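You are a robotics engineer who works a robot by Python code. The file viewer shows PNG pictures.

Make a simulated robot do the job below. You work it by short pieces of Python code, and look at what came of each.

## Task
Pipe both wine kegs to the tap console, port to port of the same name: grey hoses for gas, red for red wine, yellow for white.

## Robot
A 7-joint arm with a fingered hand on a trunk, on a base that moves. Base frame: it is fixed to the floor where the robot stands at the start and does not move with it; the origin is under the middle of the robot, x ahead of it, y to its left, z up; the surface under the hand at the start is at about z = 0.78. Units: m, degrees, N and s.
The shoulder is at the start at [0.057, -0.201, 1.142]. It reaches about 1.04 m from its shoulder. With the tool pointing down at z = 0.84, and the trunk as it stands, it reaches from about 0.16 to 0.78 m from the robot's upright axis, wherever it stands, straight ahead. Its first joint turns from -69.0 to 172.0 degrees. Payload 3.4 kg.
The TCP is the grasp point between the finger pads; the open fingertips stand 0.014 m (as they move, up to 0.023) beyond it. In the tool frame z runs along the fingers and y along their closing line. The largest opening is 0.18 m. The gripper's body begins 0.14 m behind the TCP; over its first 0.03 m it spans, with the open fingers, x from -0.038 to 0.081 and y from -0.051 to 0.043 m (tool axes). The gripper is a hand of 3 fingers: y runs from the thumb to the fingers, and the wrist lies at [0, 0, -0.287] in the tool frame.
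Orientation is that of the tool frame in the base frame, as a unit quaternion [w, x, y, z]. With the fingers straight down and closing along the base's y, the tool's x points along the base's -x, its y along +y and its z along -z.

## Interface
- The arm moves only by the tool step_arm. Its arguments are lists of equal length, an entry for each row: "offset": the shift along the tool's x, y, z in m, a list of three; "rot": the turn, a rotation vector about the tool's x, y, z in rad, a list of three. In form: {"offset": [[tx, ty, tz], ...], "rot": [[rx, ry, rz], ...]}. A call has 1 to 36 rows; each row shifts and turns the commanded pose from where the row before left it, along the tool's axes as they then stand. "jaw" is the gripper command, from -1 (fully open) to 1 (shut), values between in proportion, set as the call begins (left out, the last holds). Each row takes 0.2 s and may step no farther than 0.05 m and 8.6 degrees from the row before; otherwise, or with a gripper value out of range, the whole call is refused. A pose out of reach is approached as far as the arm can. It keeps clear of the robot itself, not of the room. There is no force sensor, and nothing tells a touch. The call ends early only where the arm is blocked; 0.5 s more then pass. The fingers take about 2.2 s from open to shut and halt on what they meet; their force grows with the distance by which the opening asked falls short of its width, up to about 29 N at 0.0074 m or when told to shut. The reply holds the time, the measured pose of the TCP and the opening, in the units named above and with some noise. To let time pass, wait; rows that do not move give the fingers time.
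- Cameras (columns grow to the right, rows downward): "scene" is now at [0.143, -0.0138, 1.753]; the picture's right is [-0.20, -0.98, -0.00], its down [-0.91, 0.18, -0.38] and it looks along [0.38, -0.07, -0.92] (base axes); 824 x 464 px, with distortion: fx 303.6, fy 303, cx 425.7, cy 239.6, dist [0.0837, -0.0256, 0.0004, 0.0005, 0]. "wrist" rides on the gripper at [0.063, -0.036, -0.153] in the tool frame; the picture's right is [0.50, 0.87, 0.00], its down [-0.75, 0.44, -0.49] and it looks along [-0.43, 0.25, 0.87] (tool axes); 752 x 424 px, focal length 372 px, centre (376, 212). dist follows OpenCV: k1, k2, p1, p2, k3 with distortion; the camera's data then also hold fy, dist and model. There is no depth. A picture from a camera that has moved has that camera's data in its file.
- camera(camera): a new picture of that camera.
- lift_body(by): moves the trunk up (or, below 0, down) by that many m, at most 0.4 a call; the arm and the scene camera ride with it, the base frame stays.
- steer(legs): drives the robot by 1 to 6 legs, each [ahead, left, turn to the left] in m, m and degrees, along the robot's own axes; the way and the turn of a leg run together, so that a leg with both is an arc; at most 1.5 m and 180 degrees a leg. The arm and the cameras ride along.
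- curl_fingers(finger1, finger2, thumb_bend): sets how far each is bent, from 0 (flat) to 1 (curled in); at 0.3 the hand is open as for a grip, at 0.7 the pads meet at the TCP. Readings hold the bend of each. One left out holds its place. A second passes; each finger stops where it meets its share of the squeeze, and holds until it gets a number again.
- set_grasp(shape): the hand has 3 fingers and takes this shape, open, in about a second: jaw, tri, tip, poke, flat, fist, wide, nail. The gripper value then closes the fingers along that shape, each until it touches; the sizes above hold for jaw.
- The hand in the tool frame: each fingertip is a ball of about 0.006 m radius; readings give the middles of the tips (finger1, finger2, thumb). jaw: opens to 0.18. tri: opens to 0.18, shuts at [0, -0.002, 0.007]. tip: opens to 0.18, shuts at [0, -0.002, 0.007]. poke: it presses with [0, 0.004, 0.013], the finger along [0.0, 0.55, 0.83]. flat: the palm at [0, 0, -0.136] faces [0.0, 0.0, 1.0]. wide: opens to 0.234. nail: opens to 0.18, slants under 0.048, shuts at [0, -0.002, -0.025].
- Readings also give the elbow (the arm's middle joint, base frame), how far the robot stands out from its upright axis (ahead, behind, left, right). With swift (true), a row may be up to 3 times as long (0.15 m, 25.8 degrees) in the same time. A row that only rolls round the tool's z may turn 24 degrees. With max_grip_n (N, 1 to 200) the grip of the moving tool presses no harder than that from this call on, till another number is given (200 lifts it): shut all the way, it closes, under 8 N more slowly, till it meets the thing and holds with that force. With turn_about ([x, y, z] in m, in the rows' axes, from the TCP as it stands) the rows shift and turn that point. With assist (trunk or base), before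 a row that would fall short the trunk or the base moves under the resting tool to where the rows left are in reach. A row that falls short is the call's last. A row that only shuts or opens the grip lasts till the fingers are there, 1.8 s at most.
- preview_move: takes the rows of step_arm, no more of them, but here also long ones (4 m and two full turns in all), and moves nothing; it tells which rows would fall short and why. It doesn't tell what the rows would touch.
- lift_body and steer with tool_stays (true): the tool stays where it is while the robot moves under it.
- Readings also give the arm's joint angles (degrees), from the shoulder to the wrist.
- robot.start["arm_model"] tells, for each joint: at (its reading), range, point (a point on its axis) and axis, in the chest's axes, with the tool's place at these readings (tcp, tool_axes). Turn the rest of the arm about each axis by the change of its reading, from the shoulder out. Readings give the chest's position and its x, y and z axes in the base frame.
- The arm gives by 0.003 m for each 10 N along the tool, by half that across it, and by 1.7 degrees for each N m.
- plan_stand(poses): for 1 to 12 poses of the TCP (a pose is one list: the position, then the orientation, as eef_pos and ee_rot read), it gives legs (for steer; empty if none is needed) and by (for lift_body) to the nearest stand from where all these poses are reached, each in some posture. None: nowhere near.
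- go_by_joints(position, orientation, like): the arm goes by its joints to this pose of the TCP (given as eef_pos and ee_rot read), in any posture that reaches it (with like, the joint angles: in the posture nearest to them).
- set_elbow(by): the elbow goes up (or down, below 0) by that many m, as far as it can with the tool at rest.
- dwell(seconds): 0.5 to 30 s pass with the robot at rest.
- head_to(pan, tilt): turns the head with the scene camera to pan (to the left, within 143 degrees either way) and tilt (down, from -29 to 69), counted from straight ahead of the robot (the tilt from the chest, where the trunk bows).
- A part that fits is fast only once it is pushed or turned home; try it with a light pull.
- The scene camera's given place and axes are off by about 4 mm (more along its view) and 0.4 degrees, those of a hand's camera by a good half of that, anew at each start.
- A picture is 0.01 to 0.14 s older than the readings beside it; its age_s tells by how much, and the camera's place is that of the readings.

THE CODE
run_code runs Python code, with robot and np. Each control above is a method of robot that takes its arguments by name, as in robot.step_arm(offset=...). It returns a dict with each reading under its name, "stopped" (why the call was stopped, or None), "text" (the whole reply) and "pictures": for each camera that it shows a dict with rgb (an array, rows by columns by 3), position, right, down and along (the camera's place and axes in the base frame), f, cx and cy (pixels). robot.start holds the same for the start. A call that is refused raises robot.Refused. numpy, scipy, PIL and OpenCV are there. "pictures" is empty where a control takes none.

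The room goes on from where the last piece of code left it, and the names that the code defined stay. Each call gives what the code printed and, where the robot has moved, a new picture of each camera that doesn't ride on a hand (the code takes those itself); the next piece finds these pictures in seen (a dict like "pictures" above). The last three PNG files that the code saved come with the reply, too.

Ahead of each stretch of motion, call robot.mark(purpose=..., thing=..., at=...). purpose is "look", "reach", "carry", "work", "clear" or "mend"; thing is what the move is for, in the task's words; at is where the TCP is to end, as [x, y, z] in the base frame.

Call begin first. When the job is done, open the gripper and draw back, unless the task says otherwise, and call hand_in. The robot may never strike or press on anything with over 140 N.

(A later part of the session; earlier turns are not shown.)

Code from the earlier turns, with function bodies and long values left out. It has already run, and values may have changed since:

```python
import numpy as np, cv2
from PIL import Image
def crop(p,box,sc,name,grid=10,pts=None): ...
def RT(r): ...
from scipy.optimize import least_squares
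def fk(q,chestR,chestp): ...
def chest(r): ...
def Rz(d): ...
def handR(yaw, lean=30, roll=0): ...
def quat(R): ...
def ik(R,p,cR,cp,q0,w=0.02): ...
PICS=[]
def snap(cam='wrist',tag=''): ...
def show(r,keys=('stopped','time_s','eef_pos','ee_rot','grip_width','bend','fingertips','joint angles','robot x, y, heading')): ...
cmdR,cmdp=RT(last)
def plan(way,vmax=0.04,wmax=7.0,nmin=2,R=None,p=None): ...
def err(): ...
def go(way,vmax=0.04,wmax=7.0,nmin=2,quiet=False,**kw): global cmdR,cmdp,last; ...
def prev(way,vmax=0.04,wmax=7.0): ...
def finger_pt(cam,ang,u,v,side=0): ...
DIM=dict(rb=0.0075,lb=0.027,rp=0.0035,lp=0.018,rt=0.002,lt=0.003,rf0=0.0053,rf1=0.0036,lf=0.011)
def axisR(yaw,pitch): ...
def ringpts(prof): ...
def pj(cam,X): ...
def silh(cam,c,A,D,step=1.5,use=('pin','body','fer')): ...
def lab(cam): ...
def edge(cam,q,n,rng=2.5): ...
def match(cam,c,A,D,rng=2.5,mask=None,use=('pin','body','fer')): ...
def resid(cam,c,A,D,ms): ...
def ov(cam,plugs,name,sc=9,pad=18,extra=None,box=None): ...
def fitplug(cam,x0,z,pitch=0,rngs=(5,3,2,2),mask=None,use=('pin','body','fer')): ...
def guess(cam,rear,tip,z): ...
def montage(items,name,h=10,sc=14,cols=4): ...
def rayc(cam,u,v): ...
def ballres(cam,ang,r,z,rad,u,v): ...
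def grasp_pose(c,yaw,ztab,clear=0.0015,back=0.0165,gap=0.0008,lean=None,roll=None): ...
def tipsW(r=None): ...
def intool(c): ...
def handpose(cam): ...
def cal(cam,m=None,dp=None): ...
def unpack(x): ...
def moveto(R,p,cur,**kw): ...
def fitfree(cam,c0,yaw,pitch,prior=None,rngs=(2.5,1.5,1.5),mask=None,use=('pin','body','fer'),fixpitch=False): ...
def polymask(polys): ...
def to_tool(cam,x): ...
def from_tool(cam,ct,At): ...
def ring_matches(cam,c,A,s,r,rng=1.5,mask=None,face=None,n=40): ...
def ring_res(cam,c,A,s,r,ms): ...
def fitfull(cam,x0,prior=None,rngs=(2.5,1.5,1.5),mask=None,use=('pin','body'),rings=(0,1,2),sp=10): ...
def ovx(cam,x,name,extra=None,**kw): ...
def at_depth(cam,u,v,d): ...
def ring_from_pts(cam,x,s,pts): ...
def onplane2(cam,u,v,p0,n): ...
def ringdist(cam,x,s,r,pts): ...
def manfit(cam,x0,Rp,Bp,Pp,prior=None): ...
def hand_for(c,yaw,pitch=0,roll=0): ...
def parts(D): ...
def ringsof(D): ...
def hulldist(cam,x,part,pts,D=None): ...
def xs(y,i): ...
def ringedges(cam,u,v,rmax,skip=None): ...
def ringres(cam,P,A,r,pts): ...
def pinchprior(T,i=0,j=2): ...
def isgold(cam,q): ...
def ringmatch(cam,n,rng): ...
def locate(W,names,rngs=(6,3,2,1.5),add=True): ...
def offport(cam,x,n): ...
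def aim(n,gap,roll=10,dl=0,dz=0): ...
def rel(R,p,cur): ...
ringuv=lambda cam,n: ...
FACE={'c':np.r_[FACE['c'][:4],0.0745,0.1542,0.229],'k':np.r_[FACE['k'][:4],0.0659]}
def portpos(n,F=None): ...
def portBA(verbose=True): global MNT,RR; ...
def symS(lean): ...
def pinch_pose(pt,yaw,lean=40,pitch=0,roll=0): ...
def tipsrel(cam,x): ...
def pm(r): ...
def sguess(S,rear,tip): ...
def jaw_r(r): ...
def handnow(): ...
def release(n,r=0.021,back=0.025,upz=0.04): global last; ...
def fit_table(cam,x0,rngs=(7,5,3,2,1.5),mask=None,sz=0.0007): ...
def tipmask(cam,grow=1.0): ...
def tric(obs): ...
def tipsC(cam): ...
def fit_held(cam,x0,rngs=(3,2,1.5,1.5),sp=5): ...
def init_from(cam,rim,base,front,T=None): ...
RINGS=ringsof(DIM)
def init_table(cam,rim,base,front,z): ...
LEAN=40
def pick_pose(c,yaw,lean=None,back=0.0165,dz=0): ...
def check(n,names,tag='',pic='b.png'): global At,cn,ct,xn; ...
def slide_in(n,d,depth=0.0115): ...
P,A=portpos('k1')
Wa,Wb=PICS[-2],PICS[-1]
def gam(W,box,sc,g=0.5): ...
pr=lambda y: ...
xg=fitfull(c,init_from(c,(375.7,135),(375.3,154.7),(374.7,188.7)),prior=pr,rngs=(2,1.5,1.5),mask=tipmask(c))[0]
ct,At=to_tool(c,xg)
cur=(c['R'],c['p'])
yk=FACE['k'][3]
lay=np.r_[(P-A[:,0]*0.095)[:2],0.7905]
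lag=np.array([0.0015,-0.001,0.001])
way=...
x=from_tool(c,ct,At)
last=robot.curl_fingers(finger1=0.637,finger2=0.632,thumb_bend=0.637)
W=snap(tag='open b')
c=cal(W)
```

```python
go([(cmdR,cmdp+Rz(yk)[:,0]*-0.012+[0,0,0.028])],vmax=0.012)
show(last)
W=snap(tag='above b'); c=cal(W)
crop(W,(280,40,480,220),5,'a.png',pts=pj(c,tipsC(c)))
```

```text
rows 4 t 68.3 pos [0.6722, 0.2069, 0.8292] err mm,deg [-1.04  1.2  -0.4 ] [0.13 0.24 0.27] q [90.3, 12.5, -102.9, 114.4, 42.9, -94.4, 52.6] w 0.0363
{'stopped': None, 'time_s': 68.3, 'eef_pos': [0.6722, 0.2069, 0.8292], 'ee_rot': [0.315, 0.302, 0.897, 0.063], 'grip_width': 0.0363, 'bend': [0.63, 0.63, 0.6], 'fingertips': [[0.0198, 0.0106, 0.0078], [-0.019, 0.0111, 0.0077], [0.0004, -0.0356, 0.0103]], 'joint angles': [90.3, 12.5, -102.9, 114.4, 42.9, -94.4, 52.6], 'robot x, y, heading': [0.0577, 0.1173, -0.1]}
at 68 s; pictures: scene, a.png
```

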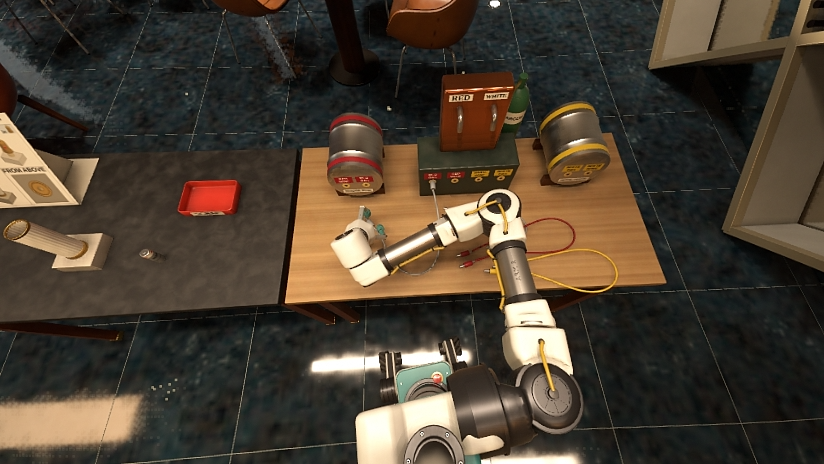

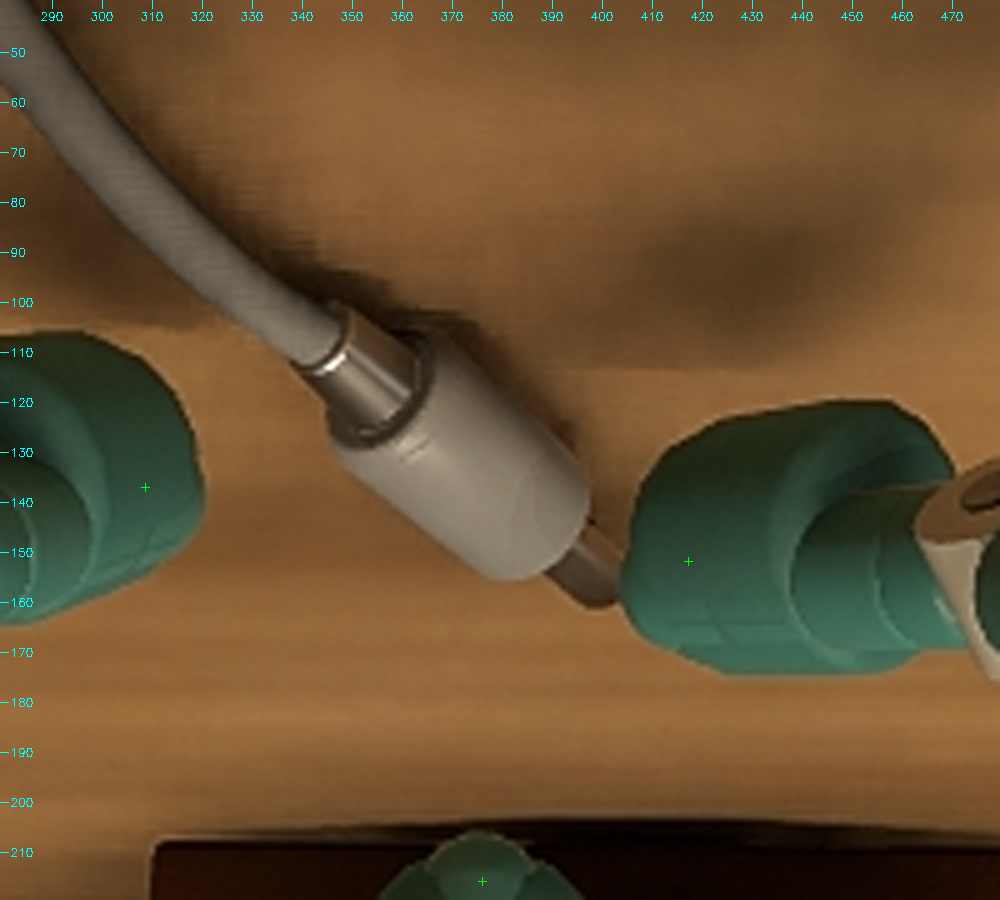

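```python
ZA=0.789
def init_table2(cam,rear,front,z=None):
    """rear: middle of the body's rear face; front: where the pin leaves the body (middle), roughly"""
    z=ZA if z is None else z
    a,b=onplane2(cam,*rear,[0,0,z],[0,0,1]),onplane2(cam,*front,[0,0,z],[0,0,1]); d=(b-a)/np.linalg.norm(b-a)
    return np.r_[(a+d*DIM['lb']+b)/2,np.degrees(np.arctan2(d[1],d[0])),0]
x=init_table2(c,(356,117),(383,142)); print(x)
xf=fit_table(c,x,rngs=(5,4,3,2,1.5),mask=tipmask(c),sz=0.0007); print(xf); xb=xf[0]
ovx(c,xb,'a.png',pad=20,sc=10)
RN=0.0145; ZBALL=0.7874
def neck_pose(x,dz=0,back=0.036):
    R=axisR(x[3],0)@symS(LEAN).T
    return R,np.r_[x[:2],ZBALL+dz]-Rz(x[3])[:,0]*back-R@pm(RN)
print(neck_pose(xb)[1],c['p'])
```

```text
[ 0.6999  0.2081  0.789  24.7423  0.    ]
(array([ 0.7007,  0.209 ,  0.7889, 26.8737, -0.1297]), array([0.0005, 0.0001, 0.0003, 0.2266, 0.2238]), 155, np.float64(0.4253936044589068))
[0.6695 0.1932 0.7974] [0.6719 0.2071 0.8288]
at 68 s; pictures: a.png
```

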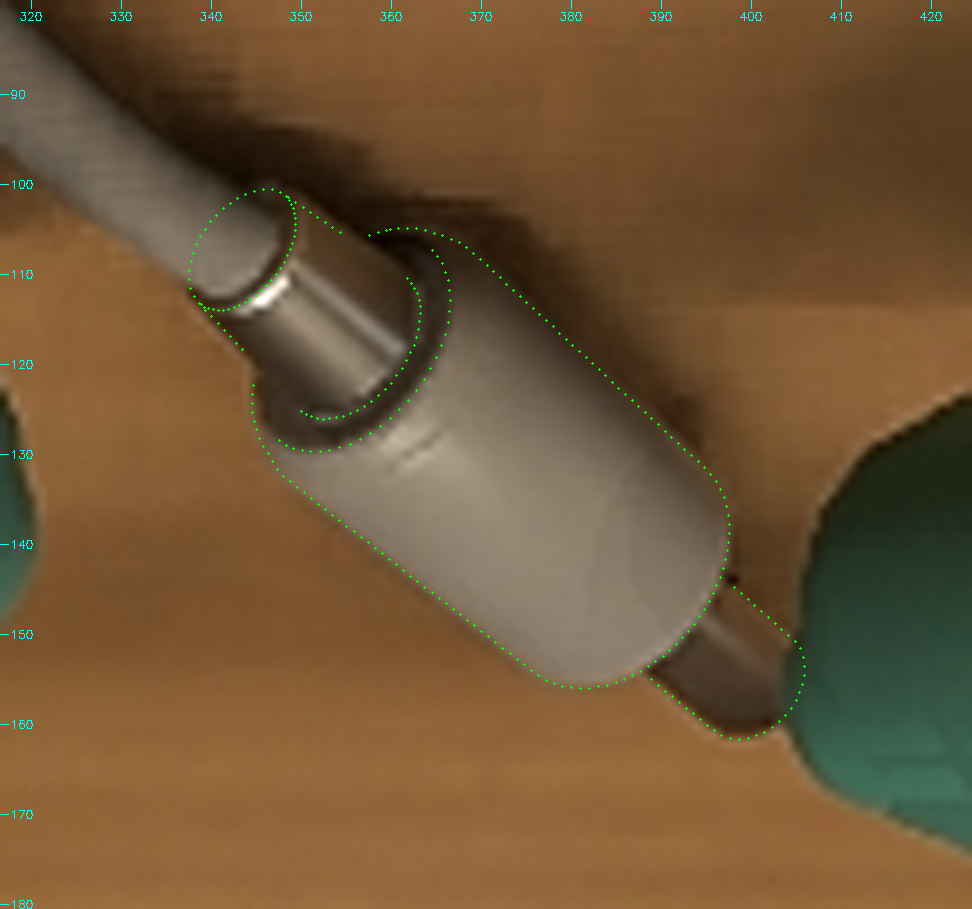

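```python
Rg,pg=neck_pose(xb)
robot.mark(purpose='mend',thing='grey hose, second plug by its collar',at=pg.tolist())
go([rel(Rg,pg+[0,0,0.022],(c['R'],c['p']))],jaw=jaw_r(0.0205))
last=robot.curl_fingers(finger1=0.664,thumb_bend=0.664)
show(last)
W=snap(tag='hover neck'); c=cal(W)
xf=fit_table(c,xb,rngs=(6,4,3,2,1.5),mask=tipmask(c),sz=0.0007); print(xf,tipsrel(c,xf[0]))
ovx(c,xf[0],'a.png',pad=35,sc=9)
```

```text
rows 7 t 70.3 pos [0.6672, 0.1912, 0.8193] err mm,deg [-3.6  -0.61 -0.96] [-0.05  0.15  0.06] q [92.1, 29.9, -109.3, 124.0, 31.9, -65.8, 24.9] w 0.0274
{'stopped': None, 'time_s': 71.1, 'eef_pos': [0.6674, 0.1909, 0.8193], 'ee_rot': [0.302, 0.026, 0.939, 0.162], 'grip_width': 0.0119, 'bend': [0.66, 0.64, 0.66], 'fingertips': [[0.0129, 0.0075, 0.0071], [-0.0179, 0.0101, 0.0077], [0.0001, -0.0166, 0.0077]], 'joint angles': [92.1, 29.9, -109.3, 123.9, 31.9, -65.8, 24.8], 'robot x, y, heading': [0.0576, 0.1174, -0.1]}
(array([ 0.7008,  0.209 ,  0.7881, 27.2082, -0.5647]), array([0.0007, 0.0003, 0.0004, 0.1733, 0.1978]), 117, np.float64(0.39836280770209265)) [[-38.9  12.1  20.9]
 [-17.4  -1.2  38.7]
 [-39.5 -15.2  19.8]]
at 71 s; pictures: scene, a.png
```

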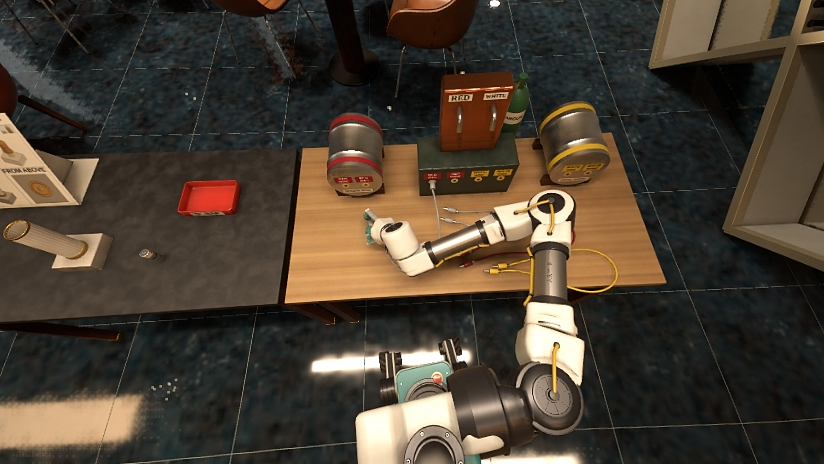

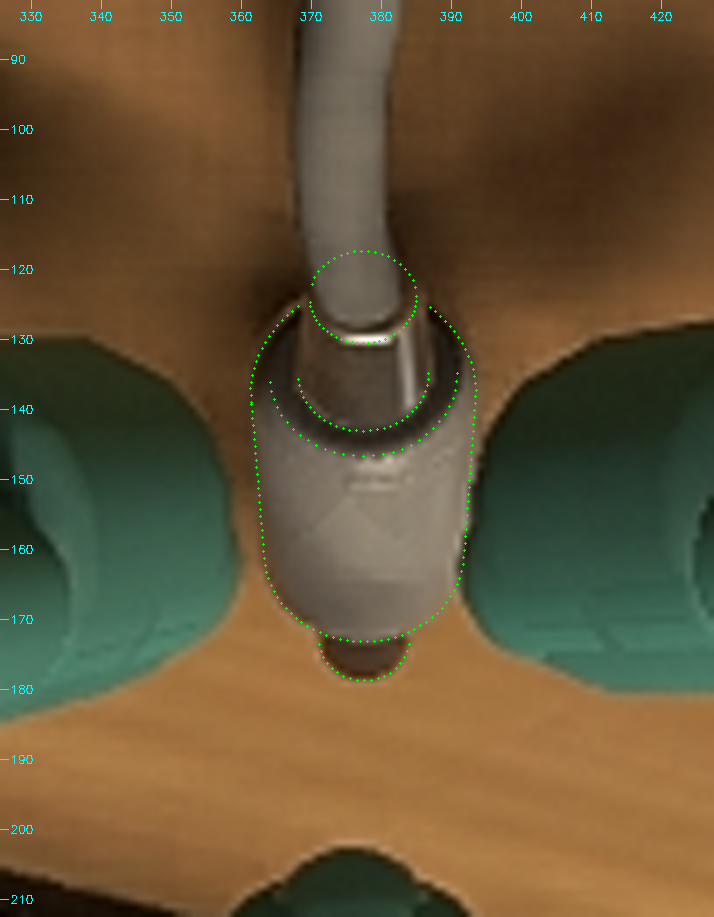

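```python
RN=0.0155
xb=xf[0]; Rg,pg=neck_pose(xb,back=0.0365)
cur=(c['R'],c['p'])
go([rel(Rg,pg+[0,0,0.010],cur),rel(Rg,pg,cur)],vmax=0.007)
show(last)
W=snap(tag='low neck'); c=cal(W)
xf=fit_table(c,xb,rngs=(5,4,3,2,1.5),mask=tipmask(c),sz=0.0007); print(xf,tipsrel(c,xf[0]),tipsC(c)[:,2])
ovx(c,xf[0],'a.png',pad=35,sc=9)
```

```text
rows 6 t 72.7 pos [0.6726, 0.194, 0.7984] err mm,deg [-0.19  0.22 -0.06] [-0.01  0.04  0.25] q [90.5, 29.3, -110.8, 121.8, 29.6, -63.9, 25.1] w 0.0118
{'stopped': None, 'time_s': 72.7, 'eef_pos': [0.6726, 0.194, 0.7984], 'ee_rot': [0.301, 0.022, 0.939, 0.164], 'grip_width': 0.0118, 'bend': [0.66, 0.64, 0.66], 'fingertips': [[0.0129, 0.0075, 0.0071], [-0.0179, 0.0101, 0.0077], [-0.0006, -0.015, 0.0067]], 'joint angles': [90.5, 29.3, -110.8, 121.8, 29.6, -63.9, 25.1], 'robot x, y, heading': [0.0577, 0.1173, -0.1]}
(array([ 0.7008,  0.2087,  0.7887, 27.0328, -0.4582]), array([0.0007, 0.0004, 0.0003, 0.1949, 0.3165]), 105, np.float64(0.5132818439429351)) [[-33.8  12.8  -0.7]
 [-12.1  -0.3  17.1]
 [-33.6 -13.5  -0.1]] [0.7883 0.8058 0.7889]
at 73 s; pictures: scene, a.png
```

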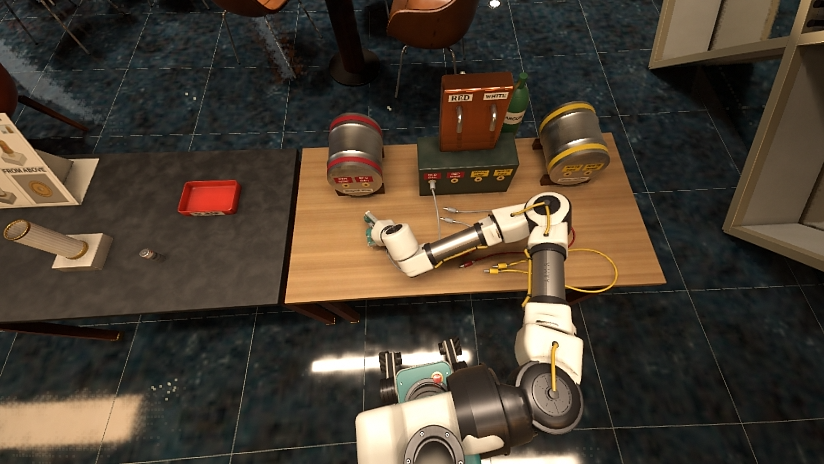

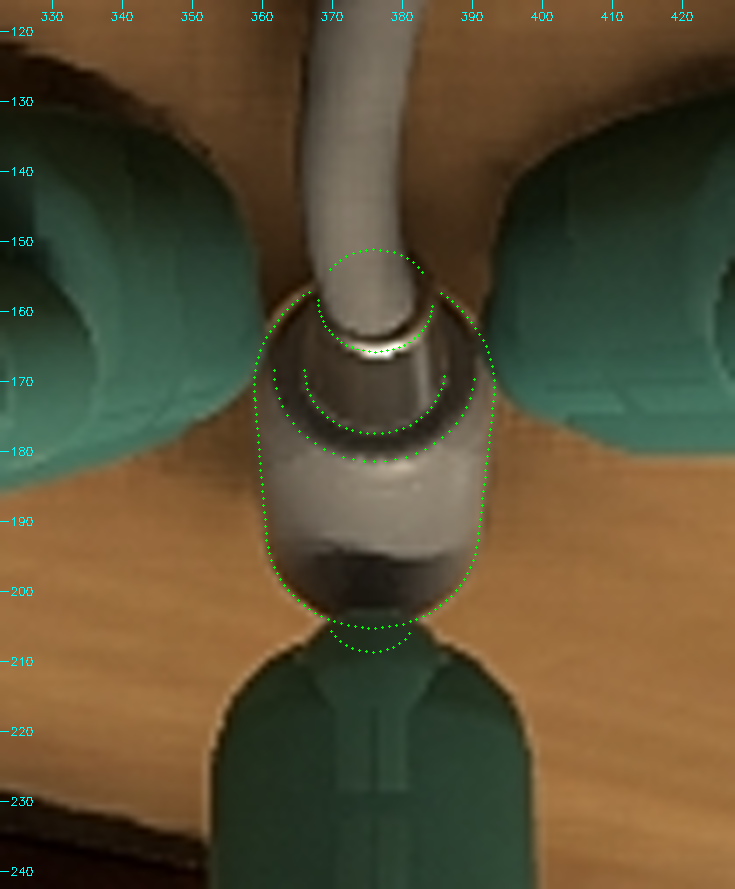

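```python
Fb=Rz(xb[3])[:,0]
go([(cmdR,cmdp-Fb*0.0018+[0,0,-0.0018])],vmax=0.004)
W=snap(tag='low neck2'); c=cal(W)
xf=fit_table(c,xf[0],rngs=(3,2,1.5),mask=tipmask(c),sz=0.0007); print(xf[0],tipsrel(c,xf[0]),tipsC(c)[:,2])
last=robot.curl_fingers(finger1=0.70,thumb_bend=0.70)
show(last)
W=snap(tag='grip neck'); c=cal(W)
ovx(c,xf[0],'a.png',pad=35,sc=9)
```

```text
rows 2 t 73.7 pos [0.6702, 0.1925, 0.7979] err mm,deg [-0.99 -0.46  1.24] [0.06 0.02 0.39] q [90.3, 29.4, -110.9, 121.9, 29.2, -63.9, 25.2] w 0.0117
[ 0.6993  0.2085  0.7898 27.1085 -0.3166] [[-34.1  12.8  -1.7]
 [-12.4  -0.3  16. ]
 [-33.9 -13.5  -1.1]] [0.7883 0.8059 0.7889]
{'stopped': None, 'time_s': 75.1, 'eef_pos': [0.6704, 0.1936, 0.7974], 'ee_rot': [0.301, 0.023, 0.939, 0.164], 'grip_width': 0.001, 'bend': [0.7, 0.64, 0.65], 'fingertips': [[0.0086, -0.0017, 0.0065], [-0.0179, 0.0101, 0.0077], [0.0, -0.0158, 0.0055]], 'joint angles': [90.3, 29.4, -110.8, 121.9, 29.2, -63.8, 25.2], 'robot x, y, heading': [0.0577, 0.1174, -0.1]}
at 75 s; pictures: scene, a.png
```

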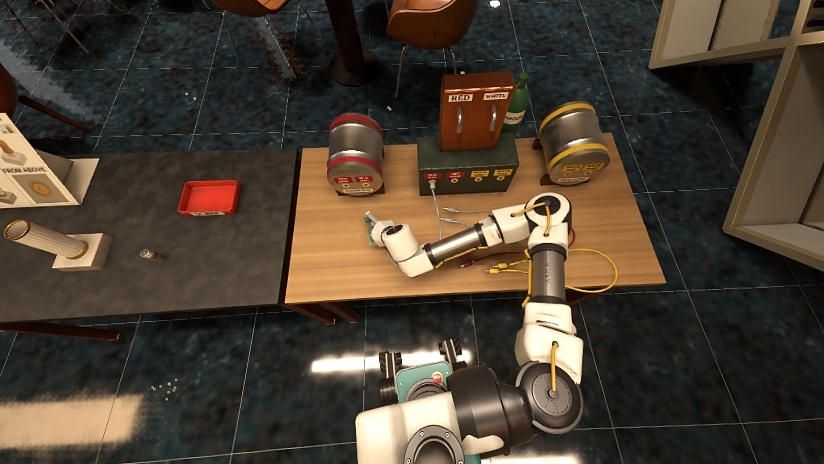

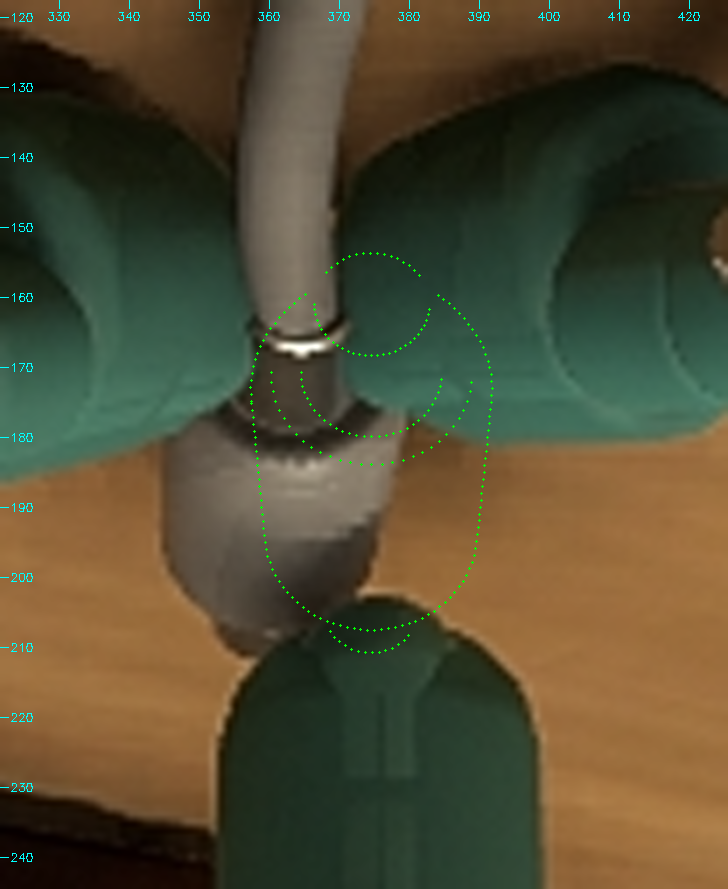

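```python
go([(cmdR,cmdp+[0,0,0.008])],vmax=0.002)
show(last)
W=snap(tag='lift neck'); c=cal(W)
crop(W,(320,110,440,240),8,'a.png',pts=pj(c,tipsC(c)))
```

```text
rows 7 t 77.0 pos [0.6695, 0.193, 0.8037] err mm,deg [-1.69  0.04 -0.96] [0.03 0.17 0.16] q [90.9, 29.5, -110.4, 122.5, 30.2, -64.4, 25.0] w 0.0011
{'stopped': None, 'time_s': 77.0, 'eef_pos': [0.6695, 0.193, 0.8037], 'ee_rot': [0.3, 0.023, 0.939, 0.164], 'grip_width': 0.0011, 'bend': [0.7, 0.64, 0.65], 'fingertips': [[0.0081, -0.0029, 0.0072], [-0.0179, 0.0101, 0.0077], [-0.0005, -0.0171, 0.0068]], 'joint angles': [90.9, 29.5, -110.4, 122.5, 30.2, -64.4, 25.0], 'robot x, y, heading': [0.0577, 0.1173, -0.1]}
at 77 s; pictures: scene, a.png
```

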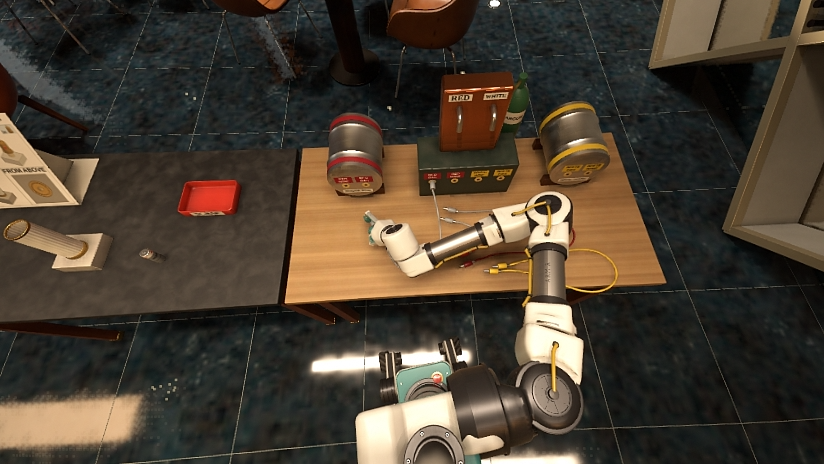

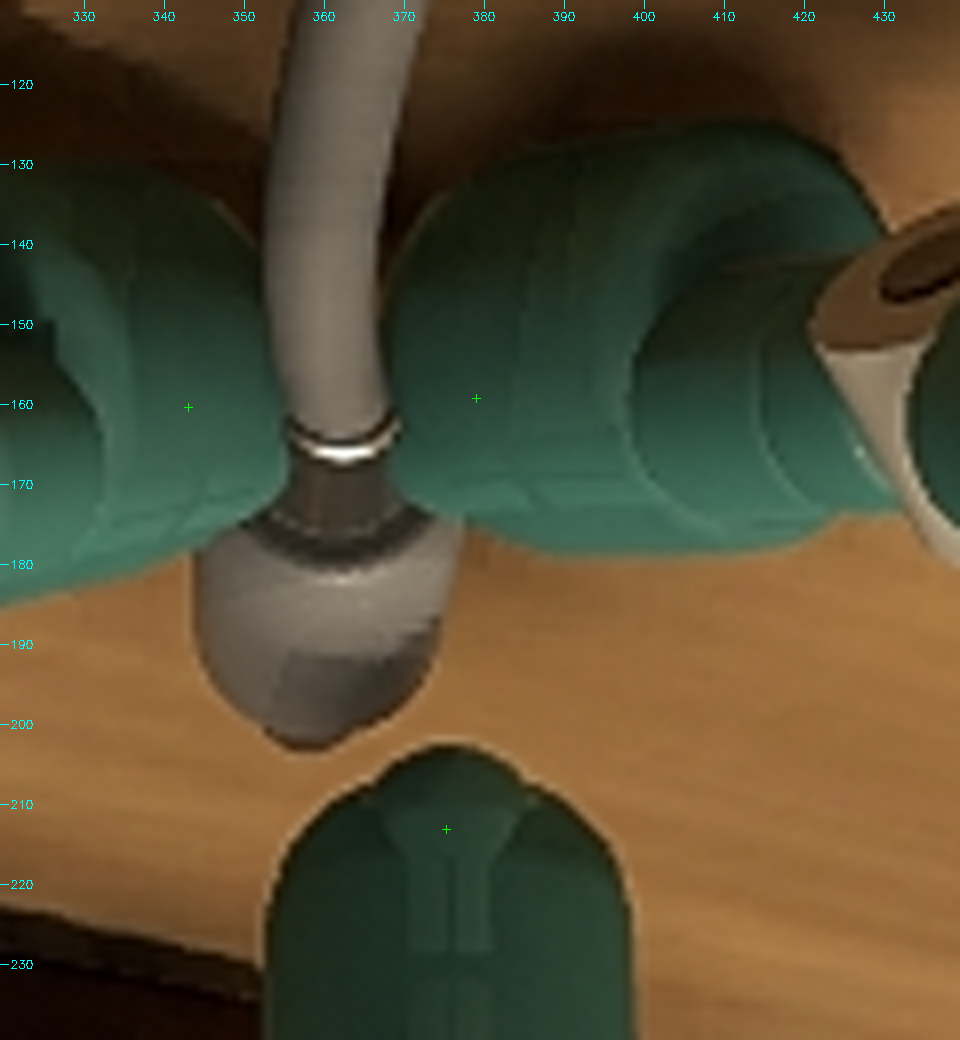

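```python
robot.mark(purpose='carry',thing='grey hose, second plug to the red keg RED GAS port',at=pinch_pose(P-A[:,0]*0.034,yk)[1].tolist())
go([(cmdR,cmdp+[0.003,0,0.035])],vmax=0.010)
show(last)
W=snap(tag='lift neck2'); c=cal(W)
crop(W,(320,110,440,240),8,'a.png',pts=pj(c,tipsC(c)))
```

```text
rows 6 t 78.5 pos [0.6738, 0.1913, 0.8388] err mm,deg [-0.39 -1.66 -0.86] [-0.07  0.22  0.02] q [94.6, 30.0, -108.7, 124.2, 35.1, -65.3, 23.8] w 0.0011
{'stopped': None, 'time_s': 78.5, 'eef_pos': [0.6738, 0.1913, 0.8388], 'ee_rot': [0.3, 0.024, 0.94, 0.163], 'grip_width': 0.0011, 'bend': [0.7, 0.64, 0.65], 'fingertips': [[0.0081, -0.0029, 0.0072], [-0.0179, 0.0101, 0.0077], [-0.0005, -0.0171, 0.0068]], 'joint angles': [94.6, 30.0, -108.7, 124.2, 35.1, -65.3, 23.8], 'robot x, y, heading': [0.0577, 0.1174, -0.1]}
at 78 s; pictures: scene, a.png
```

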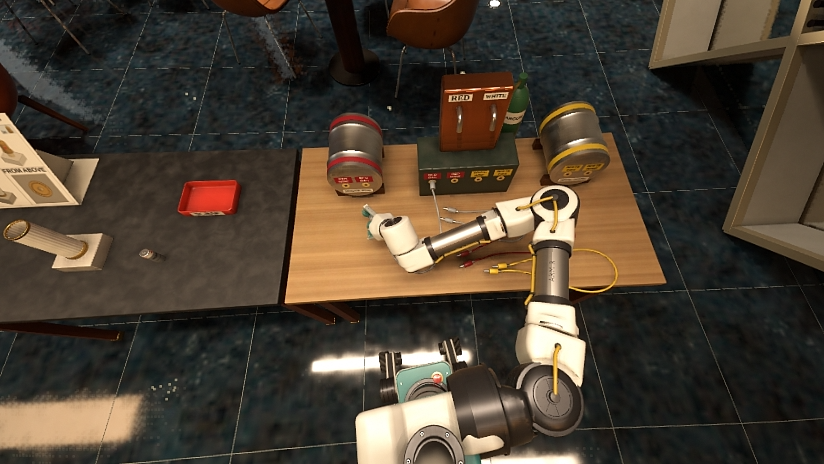

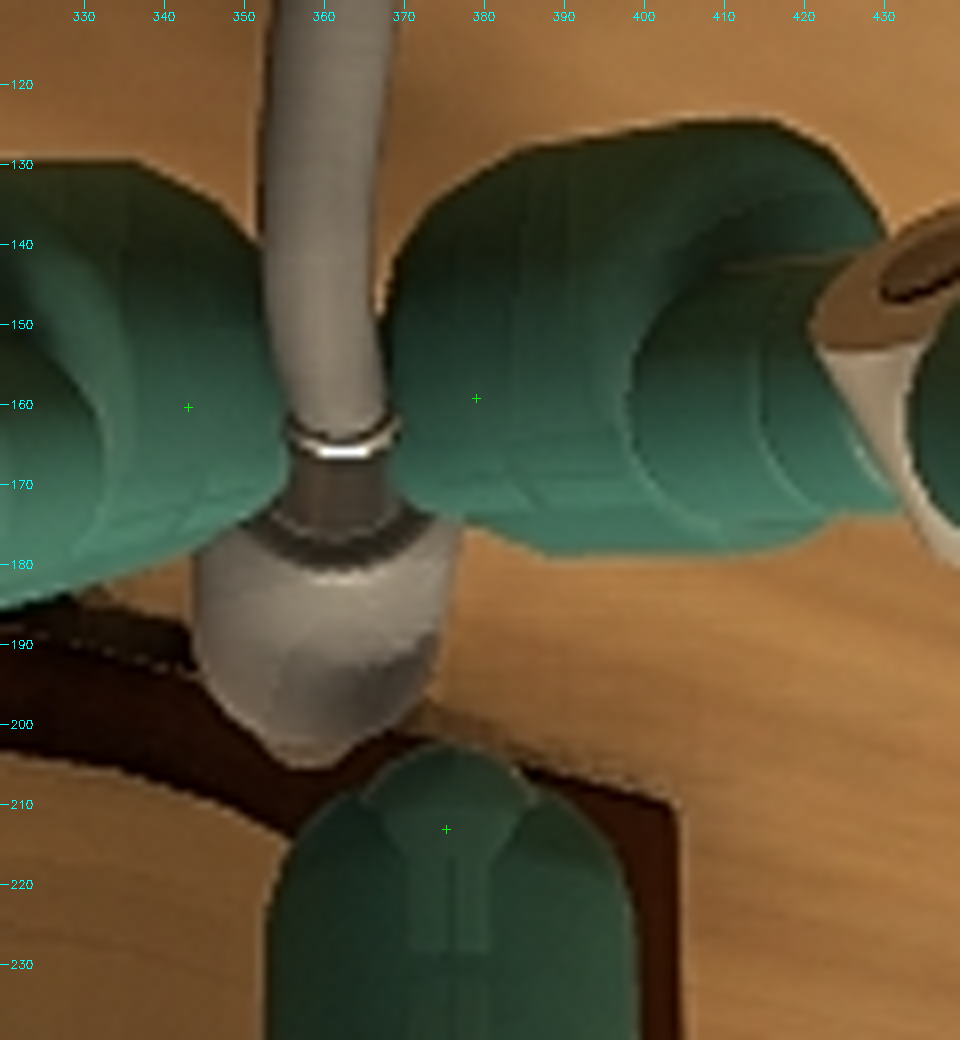

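```python
def pinchprior(T,i=0,j=2):
    def pr(y):
        B=(T-y[:3])@axisR(y[3],y[4])*1000; m=(B[i]+B[j])/2
        return [m[1]/0.7,m[2]/1.5,(B[i,0]-B[j,0])/2.0,(m[0]+34.5)/2.0]
    return pr
def init_from(cam,rim,base,front,T=None):
    T=tipsC(cam) if T is None else T
    def f(y):
        A_=axisR(y[3],y[4]); c=y[:3]/1000; vd=(cam['position']-c)@A_; e=np.r_[0,vd[1:]]/np.linalg.norm(vd[1:])
        X=np.array([[RINGS[2][0],0,0]+e*RINGS[2][1],[RINGS[0][0],0,0]+e*RINGS[0][1],e*DIM['rb']])@A_.T+c
        return np.r_[(pj(cam,X)-np.array([rim,base,front])).ravel(),pinchprior(T)(np.r_[c,y[3:]])]
    mid=(T[0]+T[2])/2; Fw=cam['R']@symS(LEAN)[:,0]
    s=least_squares(f,np.r_[(mid+Fw*0.034)*1000,np.degrees(np.arctan2(Fw[1],Fw[0])),np.degrees(np.arcsin(Fw[2]))]); return np.r_[s.x[:3]/1000,s.x[3:]]
xg=fit_held(c,init_from(c,(362.3,166),(361.3,181),(358.5,203)),rngs=(2,1.5,1.5)); print(xg,tipsrel(c,xg[0]))
ovx(c,xg[0],'a.png',pad=20,sc=11)
ct,At=to_tool(c,xg[0]); cur=(c['R'],c['p'])
go([rel(*aim('k1',0.04,0,dl=0.003,dz=-0.008),cur),rel(*aim('k1',0.015,0),cur)],vmax=0.02,wmax=5)
d=check('k1',['k0','k1'])
```

```text
(array([ 0.7056,  0.1981,  0.8278, 22.7632, -2.8821]), array([0.001 , 0.0004, 0.0004, 0.2374, 0.2171]), 86, np.float64(0.40072938473119657)) [[-34.    8.   -2. ]
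 [-12.4   8.   17.4]
 [-32.8  -8.5  -1.4]]
rows 10 t 80.9 pos [0.7239, 0.2061, 0.8863] err mm,deg [-2.83  0.08 -0.17] [-0.14  0.16 -0.09] q [95.9, 13.4, -101.9, 111.4, 42.6, -91.0, 46.3] w 0.001
rings {'k0': 48, 'k1': 19} dp [ 0.08  0.43  0.18 -0.09 -0.    0.07] res 0.23
n 86 res 0.43 [[-35.5, 7.9, -1.3], [-13.6, 7.7, 17.9], [-34.3, -8.7, -0.7]]
tip from port (in, left, up) mm [-15.8   2.2   0.7] yaw,pitch off 0.4 0.6
at 81 s; pictures: scene, a.png, b.png
```

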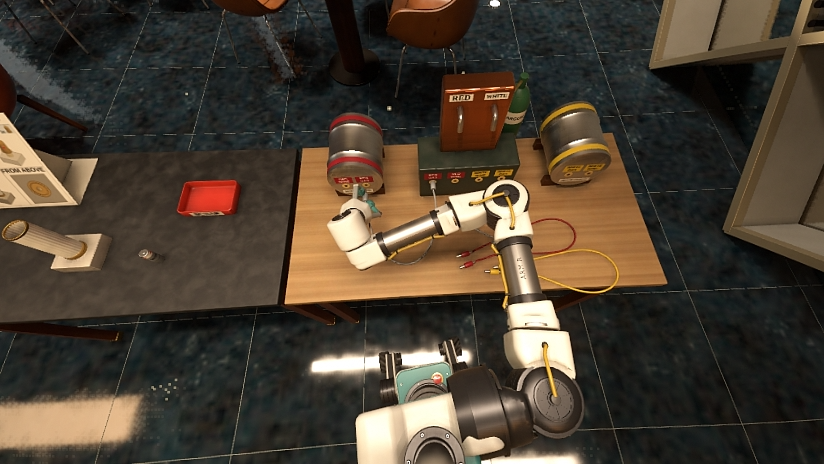

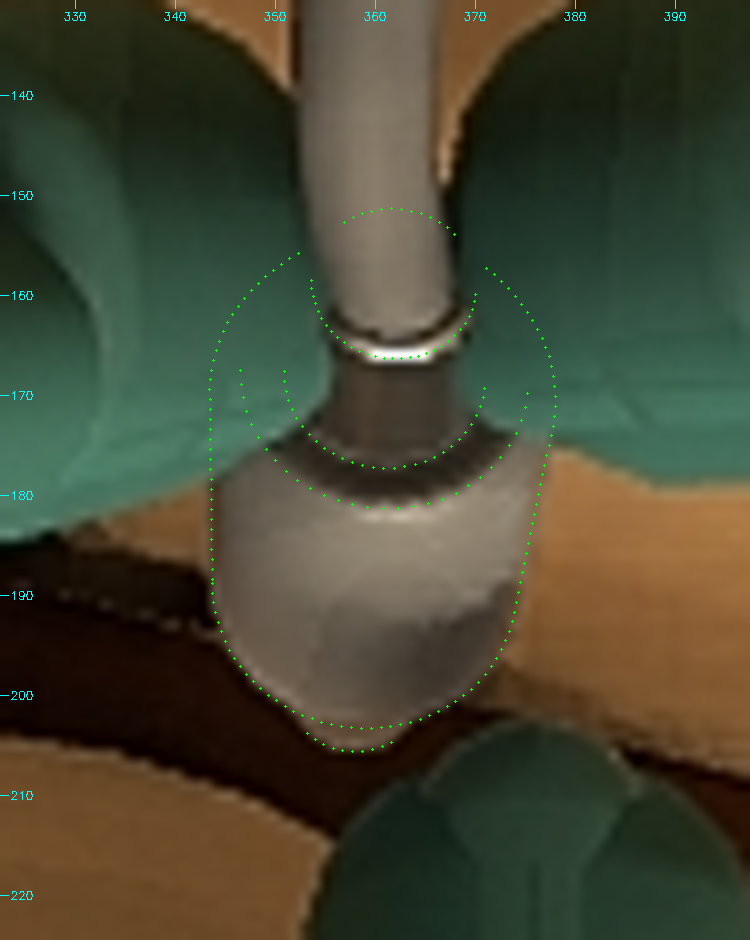

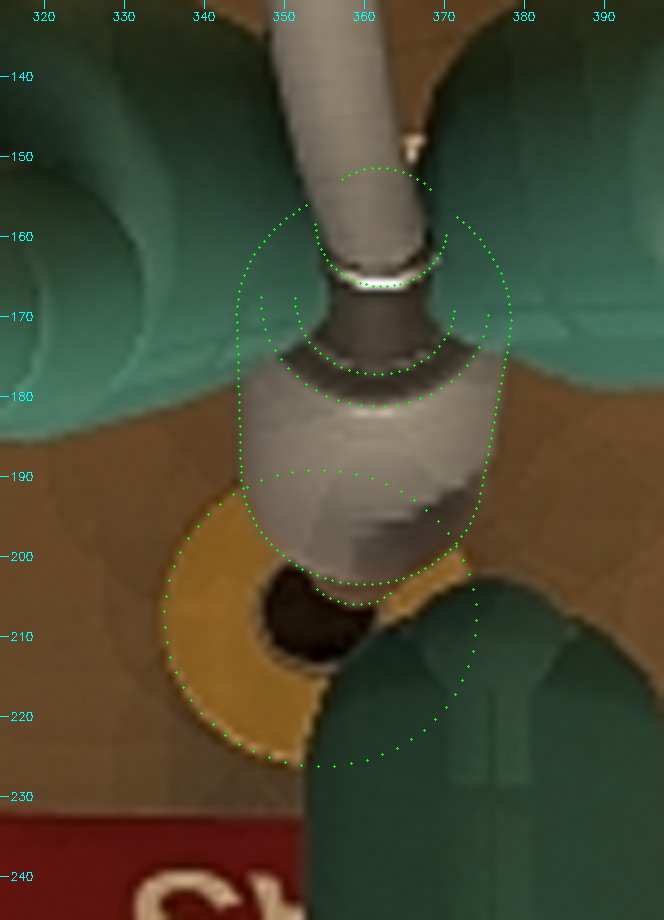

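```python
def close_in(n,gap=0.004):
    go([rel(*aim(n,gap,0),(cn['R'],cn['p']))],vmax=0.005,wmax=1.5)
close_in('k1')
d=check('k1',['k0','k1'])
```

```text
rows 4 t 82.1 pos [0.7375, 0.202, 0.8864] err mm,deg [-0.75 -0.47  0.09] [-0.08  0.05  0.01] q [95.9, 13.5, -102.0, 109.1, 43.3, -89.2, 45.1] w 0.001
rings {'k0': 33, 'k1': 18} dp [ 0.09  0.19 -0.09  0.14 -0.01 -0.07] res 0.24
n 80 res 0.4 [[-35.1, 7.7, -1.4], [-13.2, 7.7, 17.7], [-33.9, -8.8, -0.8]]
tip from port (in, left, up) mm [-2.9 -0.3  0.7] yaw,pitch off -0.2 0.3
at 82 s; pictures: scene, b.png
```

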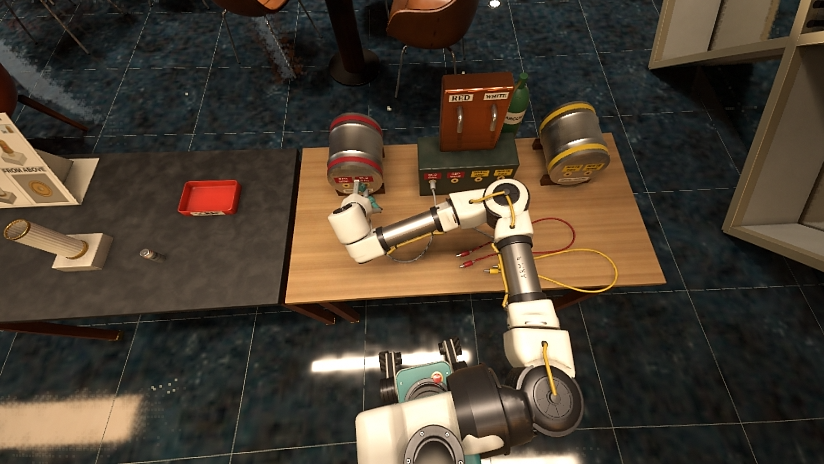

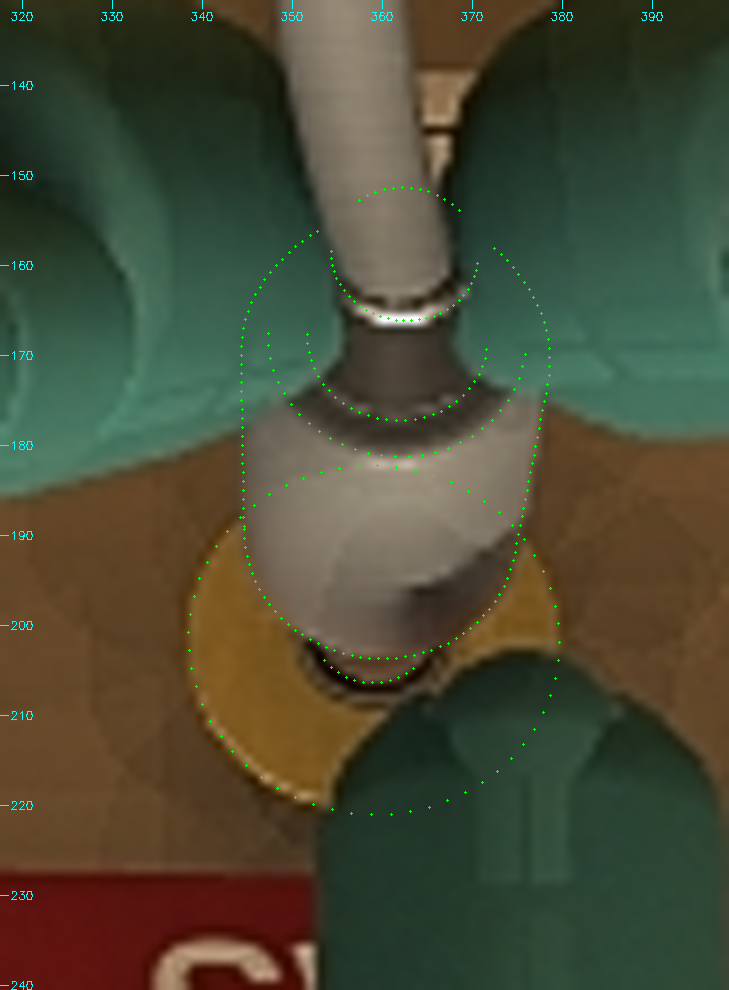

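```python
def seat(n,names,pic='b.png',W=None):
    """how deep the plug sits, taking it to be on the port's axis"""
    global cn
    W=snap(tag='seat '+n) if W is None else W
    cn=locate(W,names,add=False); P,A=portpos(n); yw=FACE[n[0]][3]; mk=tipmask(cn); res=[]
    for dep in np.arange(0,22.1,2):
        pr=lambda y:np.r_[((y[:3]+axisR(y[3],y[4])[:,0]*0.018-P)@A*1000-[dep,0,0])/[3,0.4,0.4],(y[3]-yw)/3]
        try: xg=fitfull(cn,np.r_[P+A[:,0]*(dep/1000-0.018),yw,0],prior=pr,rngs=(2,1.5),mask=mk,sp=3)
        except Exception as e: continue
        A_=axisR(*xg[0][3:]); ms=match(cn,xg[0][:3],A_,DIM,1.0,mk,('body',)); sc=(np.abs(resid(cn,xg[0][:3],A_,DIM,ms))<0.6).sum()
        for k in (0,2):
            m=ring_matches(cn,xg[0][:3],A_,*RINGS[k],rng=1.0,mask=mk); sc+=2*(np.abs(ring_res(cn,xg[0][:3],A_,*RINGS[k],m))<0.6).sum()
        res.append((sc,xg[0]))
    sc,x=max(res,key=lambda t:t[0]); print('score',sc,'tips',tipsrel(cn,x).tolist(),'lag',(err()[0]@A).round(1)); d=offport(cn,x,n)
    ovx(cn,np.r_[P,yw,0],pic,pad=22,sc=10,extra=ringuv(cn,n)); return d
slide_in('k1',d,depth=0.016)
show(last)
d=seat('k1',['k0','k1'])
```

```text
rows 7 t 83.9 pos [0.7541, 0.2003, 0.8849] err mm,deg [-2.84  0.31 -0.6 ] [-0.01  0.2  -0.05] q [95.7, 13.4, -101.7, 106.1, 43.5, -87.3, 43.0] w 0.0009
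{'stopped': None, 'time_s': 83.9, 'eef_pos': [0.7541, 0.2003, 0.8849], 'ee_rot': [0.352, 0.277, 0.891, 0.077], 'grip_width': 0.0009, 'bend': [0.7, 0.64, 0.64], 'fingertips': [[0.0091, -0.0046, 0.0071], [-0.0179, 0.0101, 0.0077], [0.0005, -0.0181, 0.007]], 'joint angles': [95.7, 13.4, -101.7, 106.1, 43.5, -87.3, 43.0], 'robot x, y, heading': [0.0576, 0.1174, -0.1]}
rings {'k0': 25, 'k1': 11} dp [-0.37  1.04  0.22  0.08 -0.02  0.03] res 0.24
score 83 tips [[-31.8, 8.2, -3.2], [-8.7, 9.0, 17.1], [-30.4, -7.7, -2.6]] lag [-2.9 -0.1 -0.6]
tip from port (in, left, up) mm [ 9.2 -0.   0.1] yaw,pitch off 0.4 -0.3
at 84 s; pictures: scene, b.png
```

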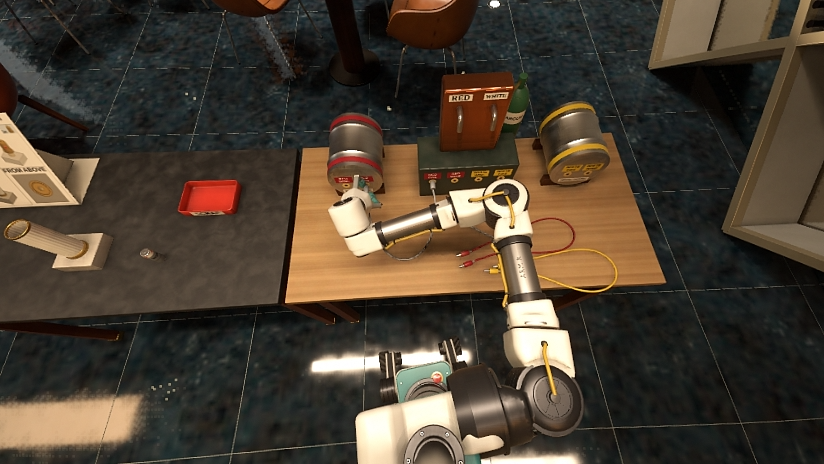

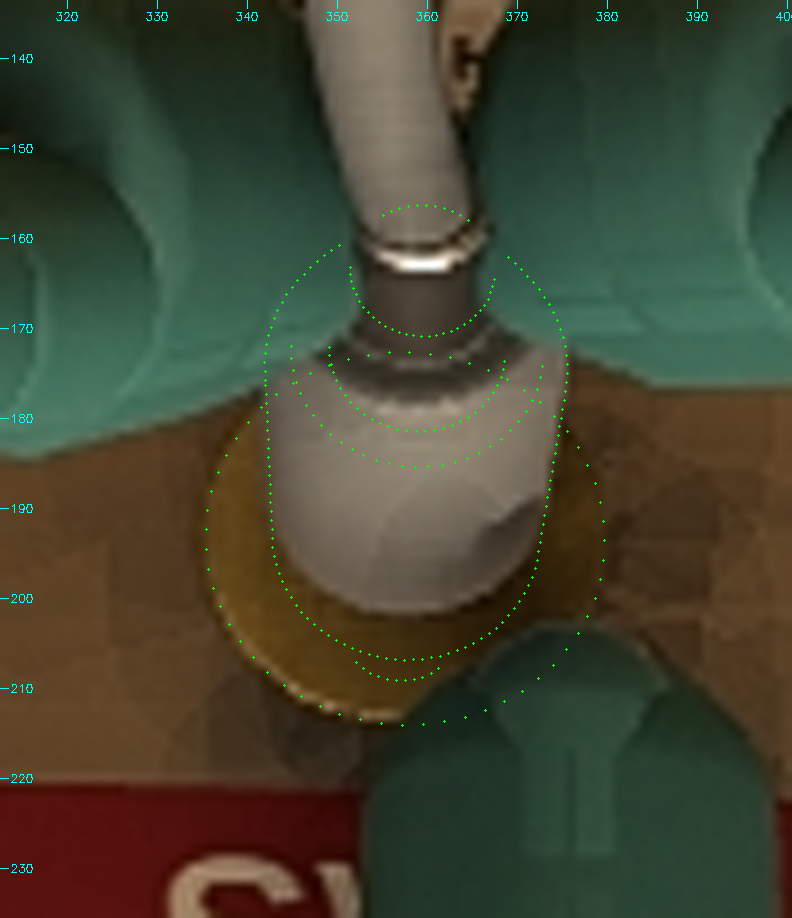

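```python
go([(cmdR,cmdp+A@np.array([0.013,0,0.0008]))],vmax=0.004)
show(last)
d=seat('k1',['k0','k1'])
```

```text
rows 6 t 85.6 pos [0.763, 0.1977, 0.8865] err mm,deg [-6.8  -0.38  0.2 ] [-0.15  0.66 -0.32] q [95.7, 13.3, -101.4, 104.3, 44.0, -86.4, 41.6] w 0.0087
{'stopped': None, 'time_s': 85.6, 'eef_pos': [0.763, 0.1977, 0.8865], 'ee_rot': [0.349, 0.279, 0.892, 0.074], 'grip_width': 0.0087, 'bend': [0.69, 0.64, 0.64], 'fingertips': [[0.0046, 0.0064, 0.0065], [-0.0165, 0.01, 0.0072], [0.0, -0.0171, 0.0062]], 'joint angles': [95.7, 13.3, -101.4, 104.3, 44.0, -86.4, 41.6], 'robot x, y, heading': [0.0576, 0.1173, -0.1]}
rings {'k0': 10, 'k1': 11} dp [ 0.67  0.21  0.09  0.17 -0.03 -0.09] res 0.19
score 80 tips [[-22.8, 12.8, 4.0], [-6.9, 6.6, 17.0], [-27.1, -10.3, -0.8]] lag [-6.7 -1.4  0.2]
tip from port (in, left, up) mm [15.8  0.1  0.4] yaw,pitch off -0.6 -0.3
at 86 s; pictures: scene, b.png
```

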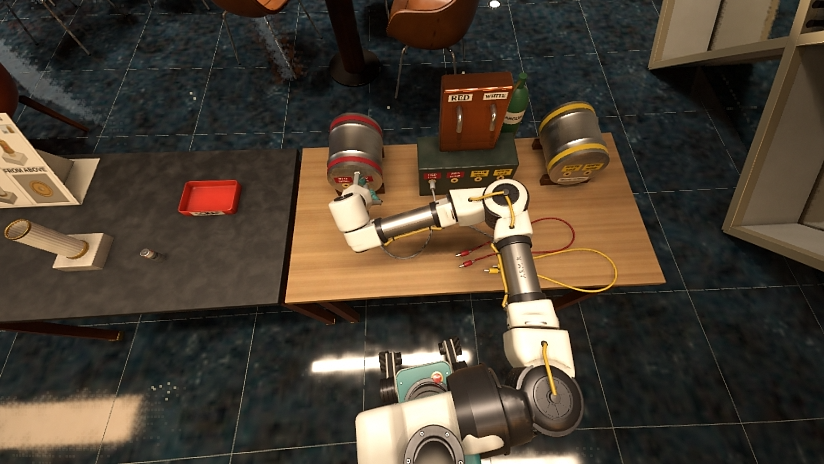

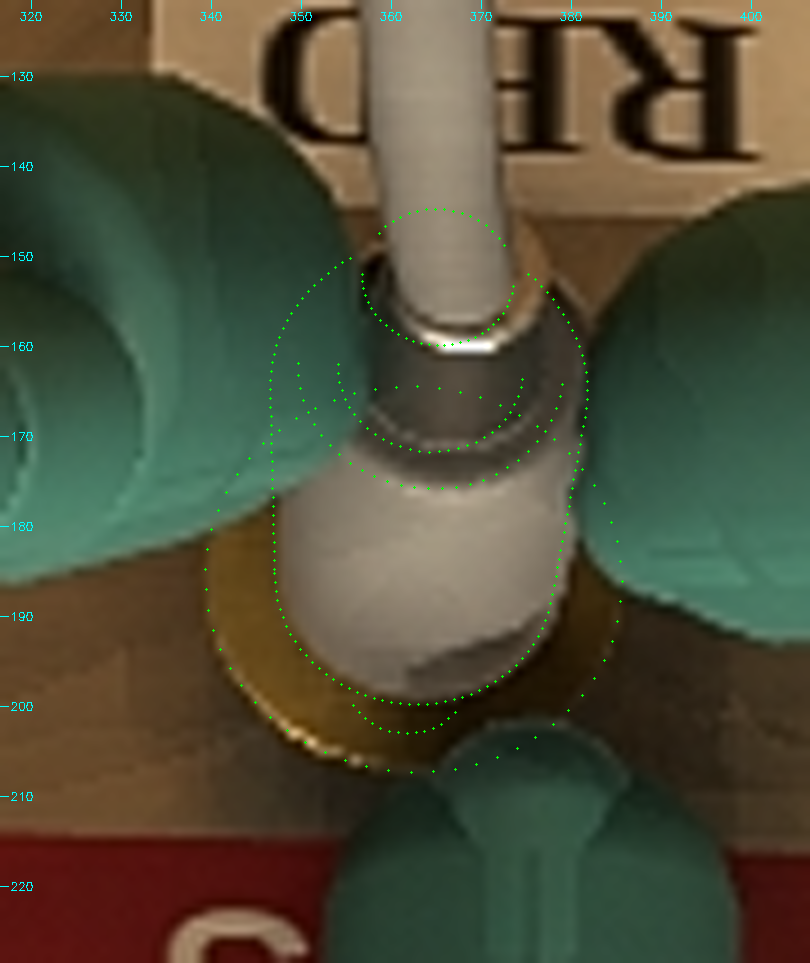

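```python
robot.mark(purpose='work',thing='light pull on the grey hose plug in the red keg RED GAS port',at=(cn['p']-A[:,0]*0.012).tolist())
go([(cmdR,cmdp+A@np.array([-0.020,0,0]))],vmax=0.005)
show(last)
d=seat('k1',['k0','k1'])
```

```text
rows 7 t 87.7 pos [0.7515, 0.198, 0.8863] err mm,deg [ 1.48 -3.02  0.  ] [-0.21 -0.1  -0.43] q [96.6, 13.6, -102.2, 107.2, 43.6, -88.0, 44.0] w 0.0008
{'stopped': None, 'time_s': 87.7, 'eef_pos': [0.7515, 0.198, 0.8863], 'ee_rot': [0.355, 0.279, 0.889, 0.075], 'grip_width': 0.0008, 'bend': [0.7, 0.63, 0.7], 'fingertips': [[0.0054, 0.0039, 0.008], [-0.0179, 0.0107, 0.0068], [0.0005, -0.0098, 0.0094]], 'joint angles': [96.6, 13.6, -102.2, 107.2, 43.6, -88.0, 44.0], 'robot x, y, heading': [0.0577, 0.1173, -0.1]}
rings {'k0': 16, 'k1': 9} dp [-0.1  -0.19  0.22 -0.03 -0.01  0.01] res 0.16
score 45 tips [[-33.9, 8.4, 2.5], [-17.0, 4.2, 19.3], [-33.6, -6.0, -0.2]] lag [ 1.9 -2.8  0. ]
tip from port (in, left, up) mm [15.4  0.1  0.3] yaw,pitch off -1.5 -0.0
at 88 s; pictures: scene, b.png
```

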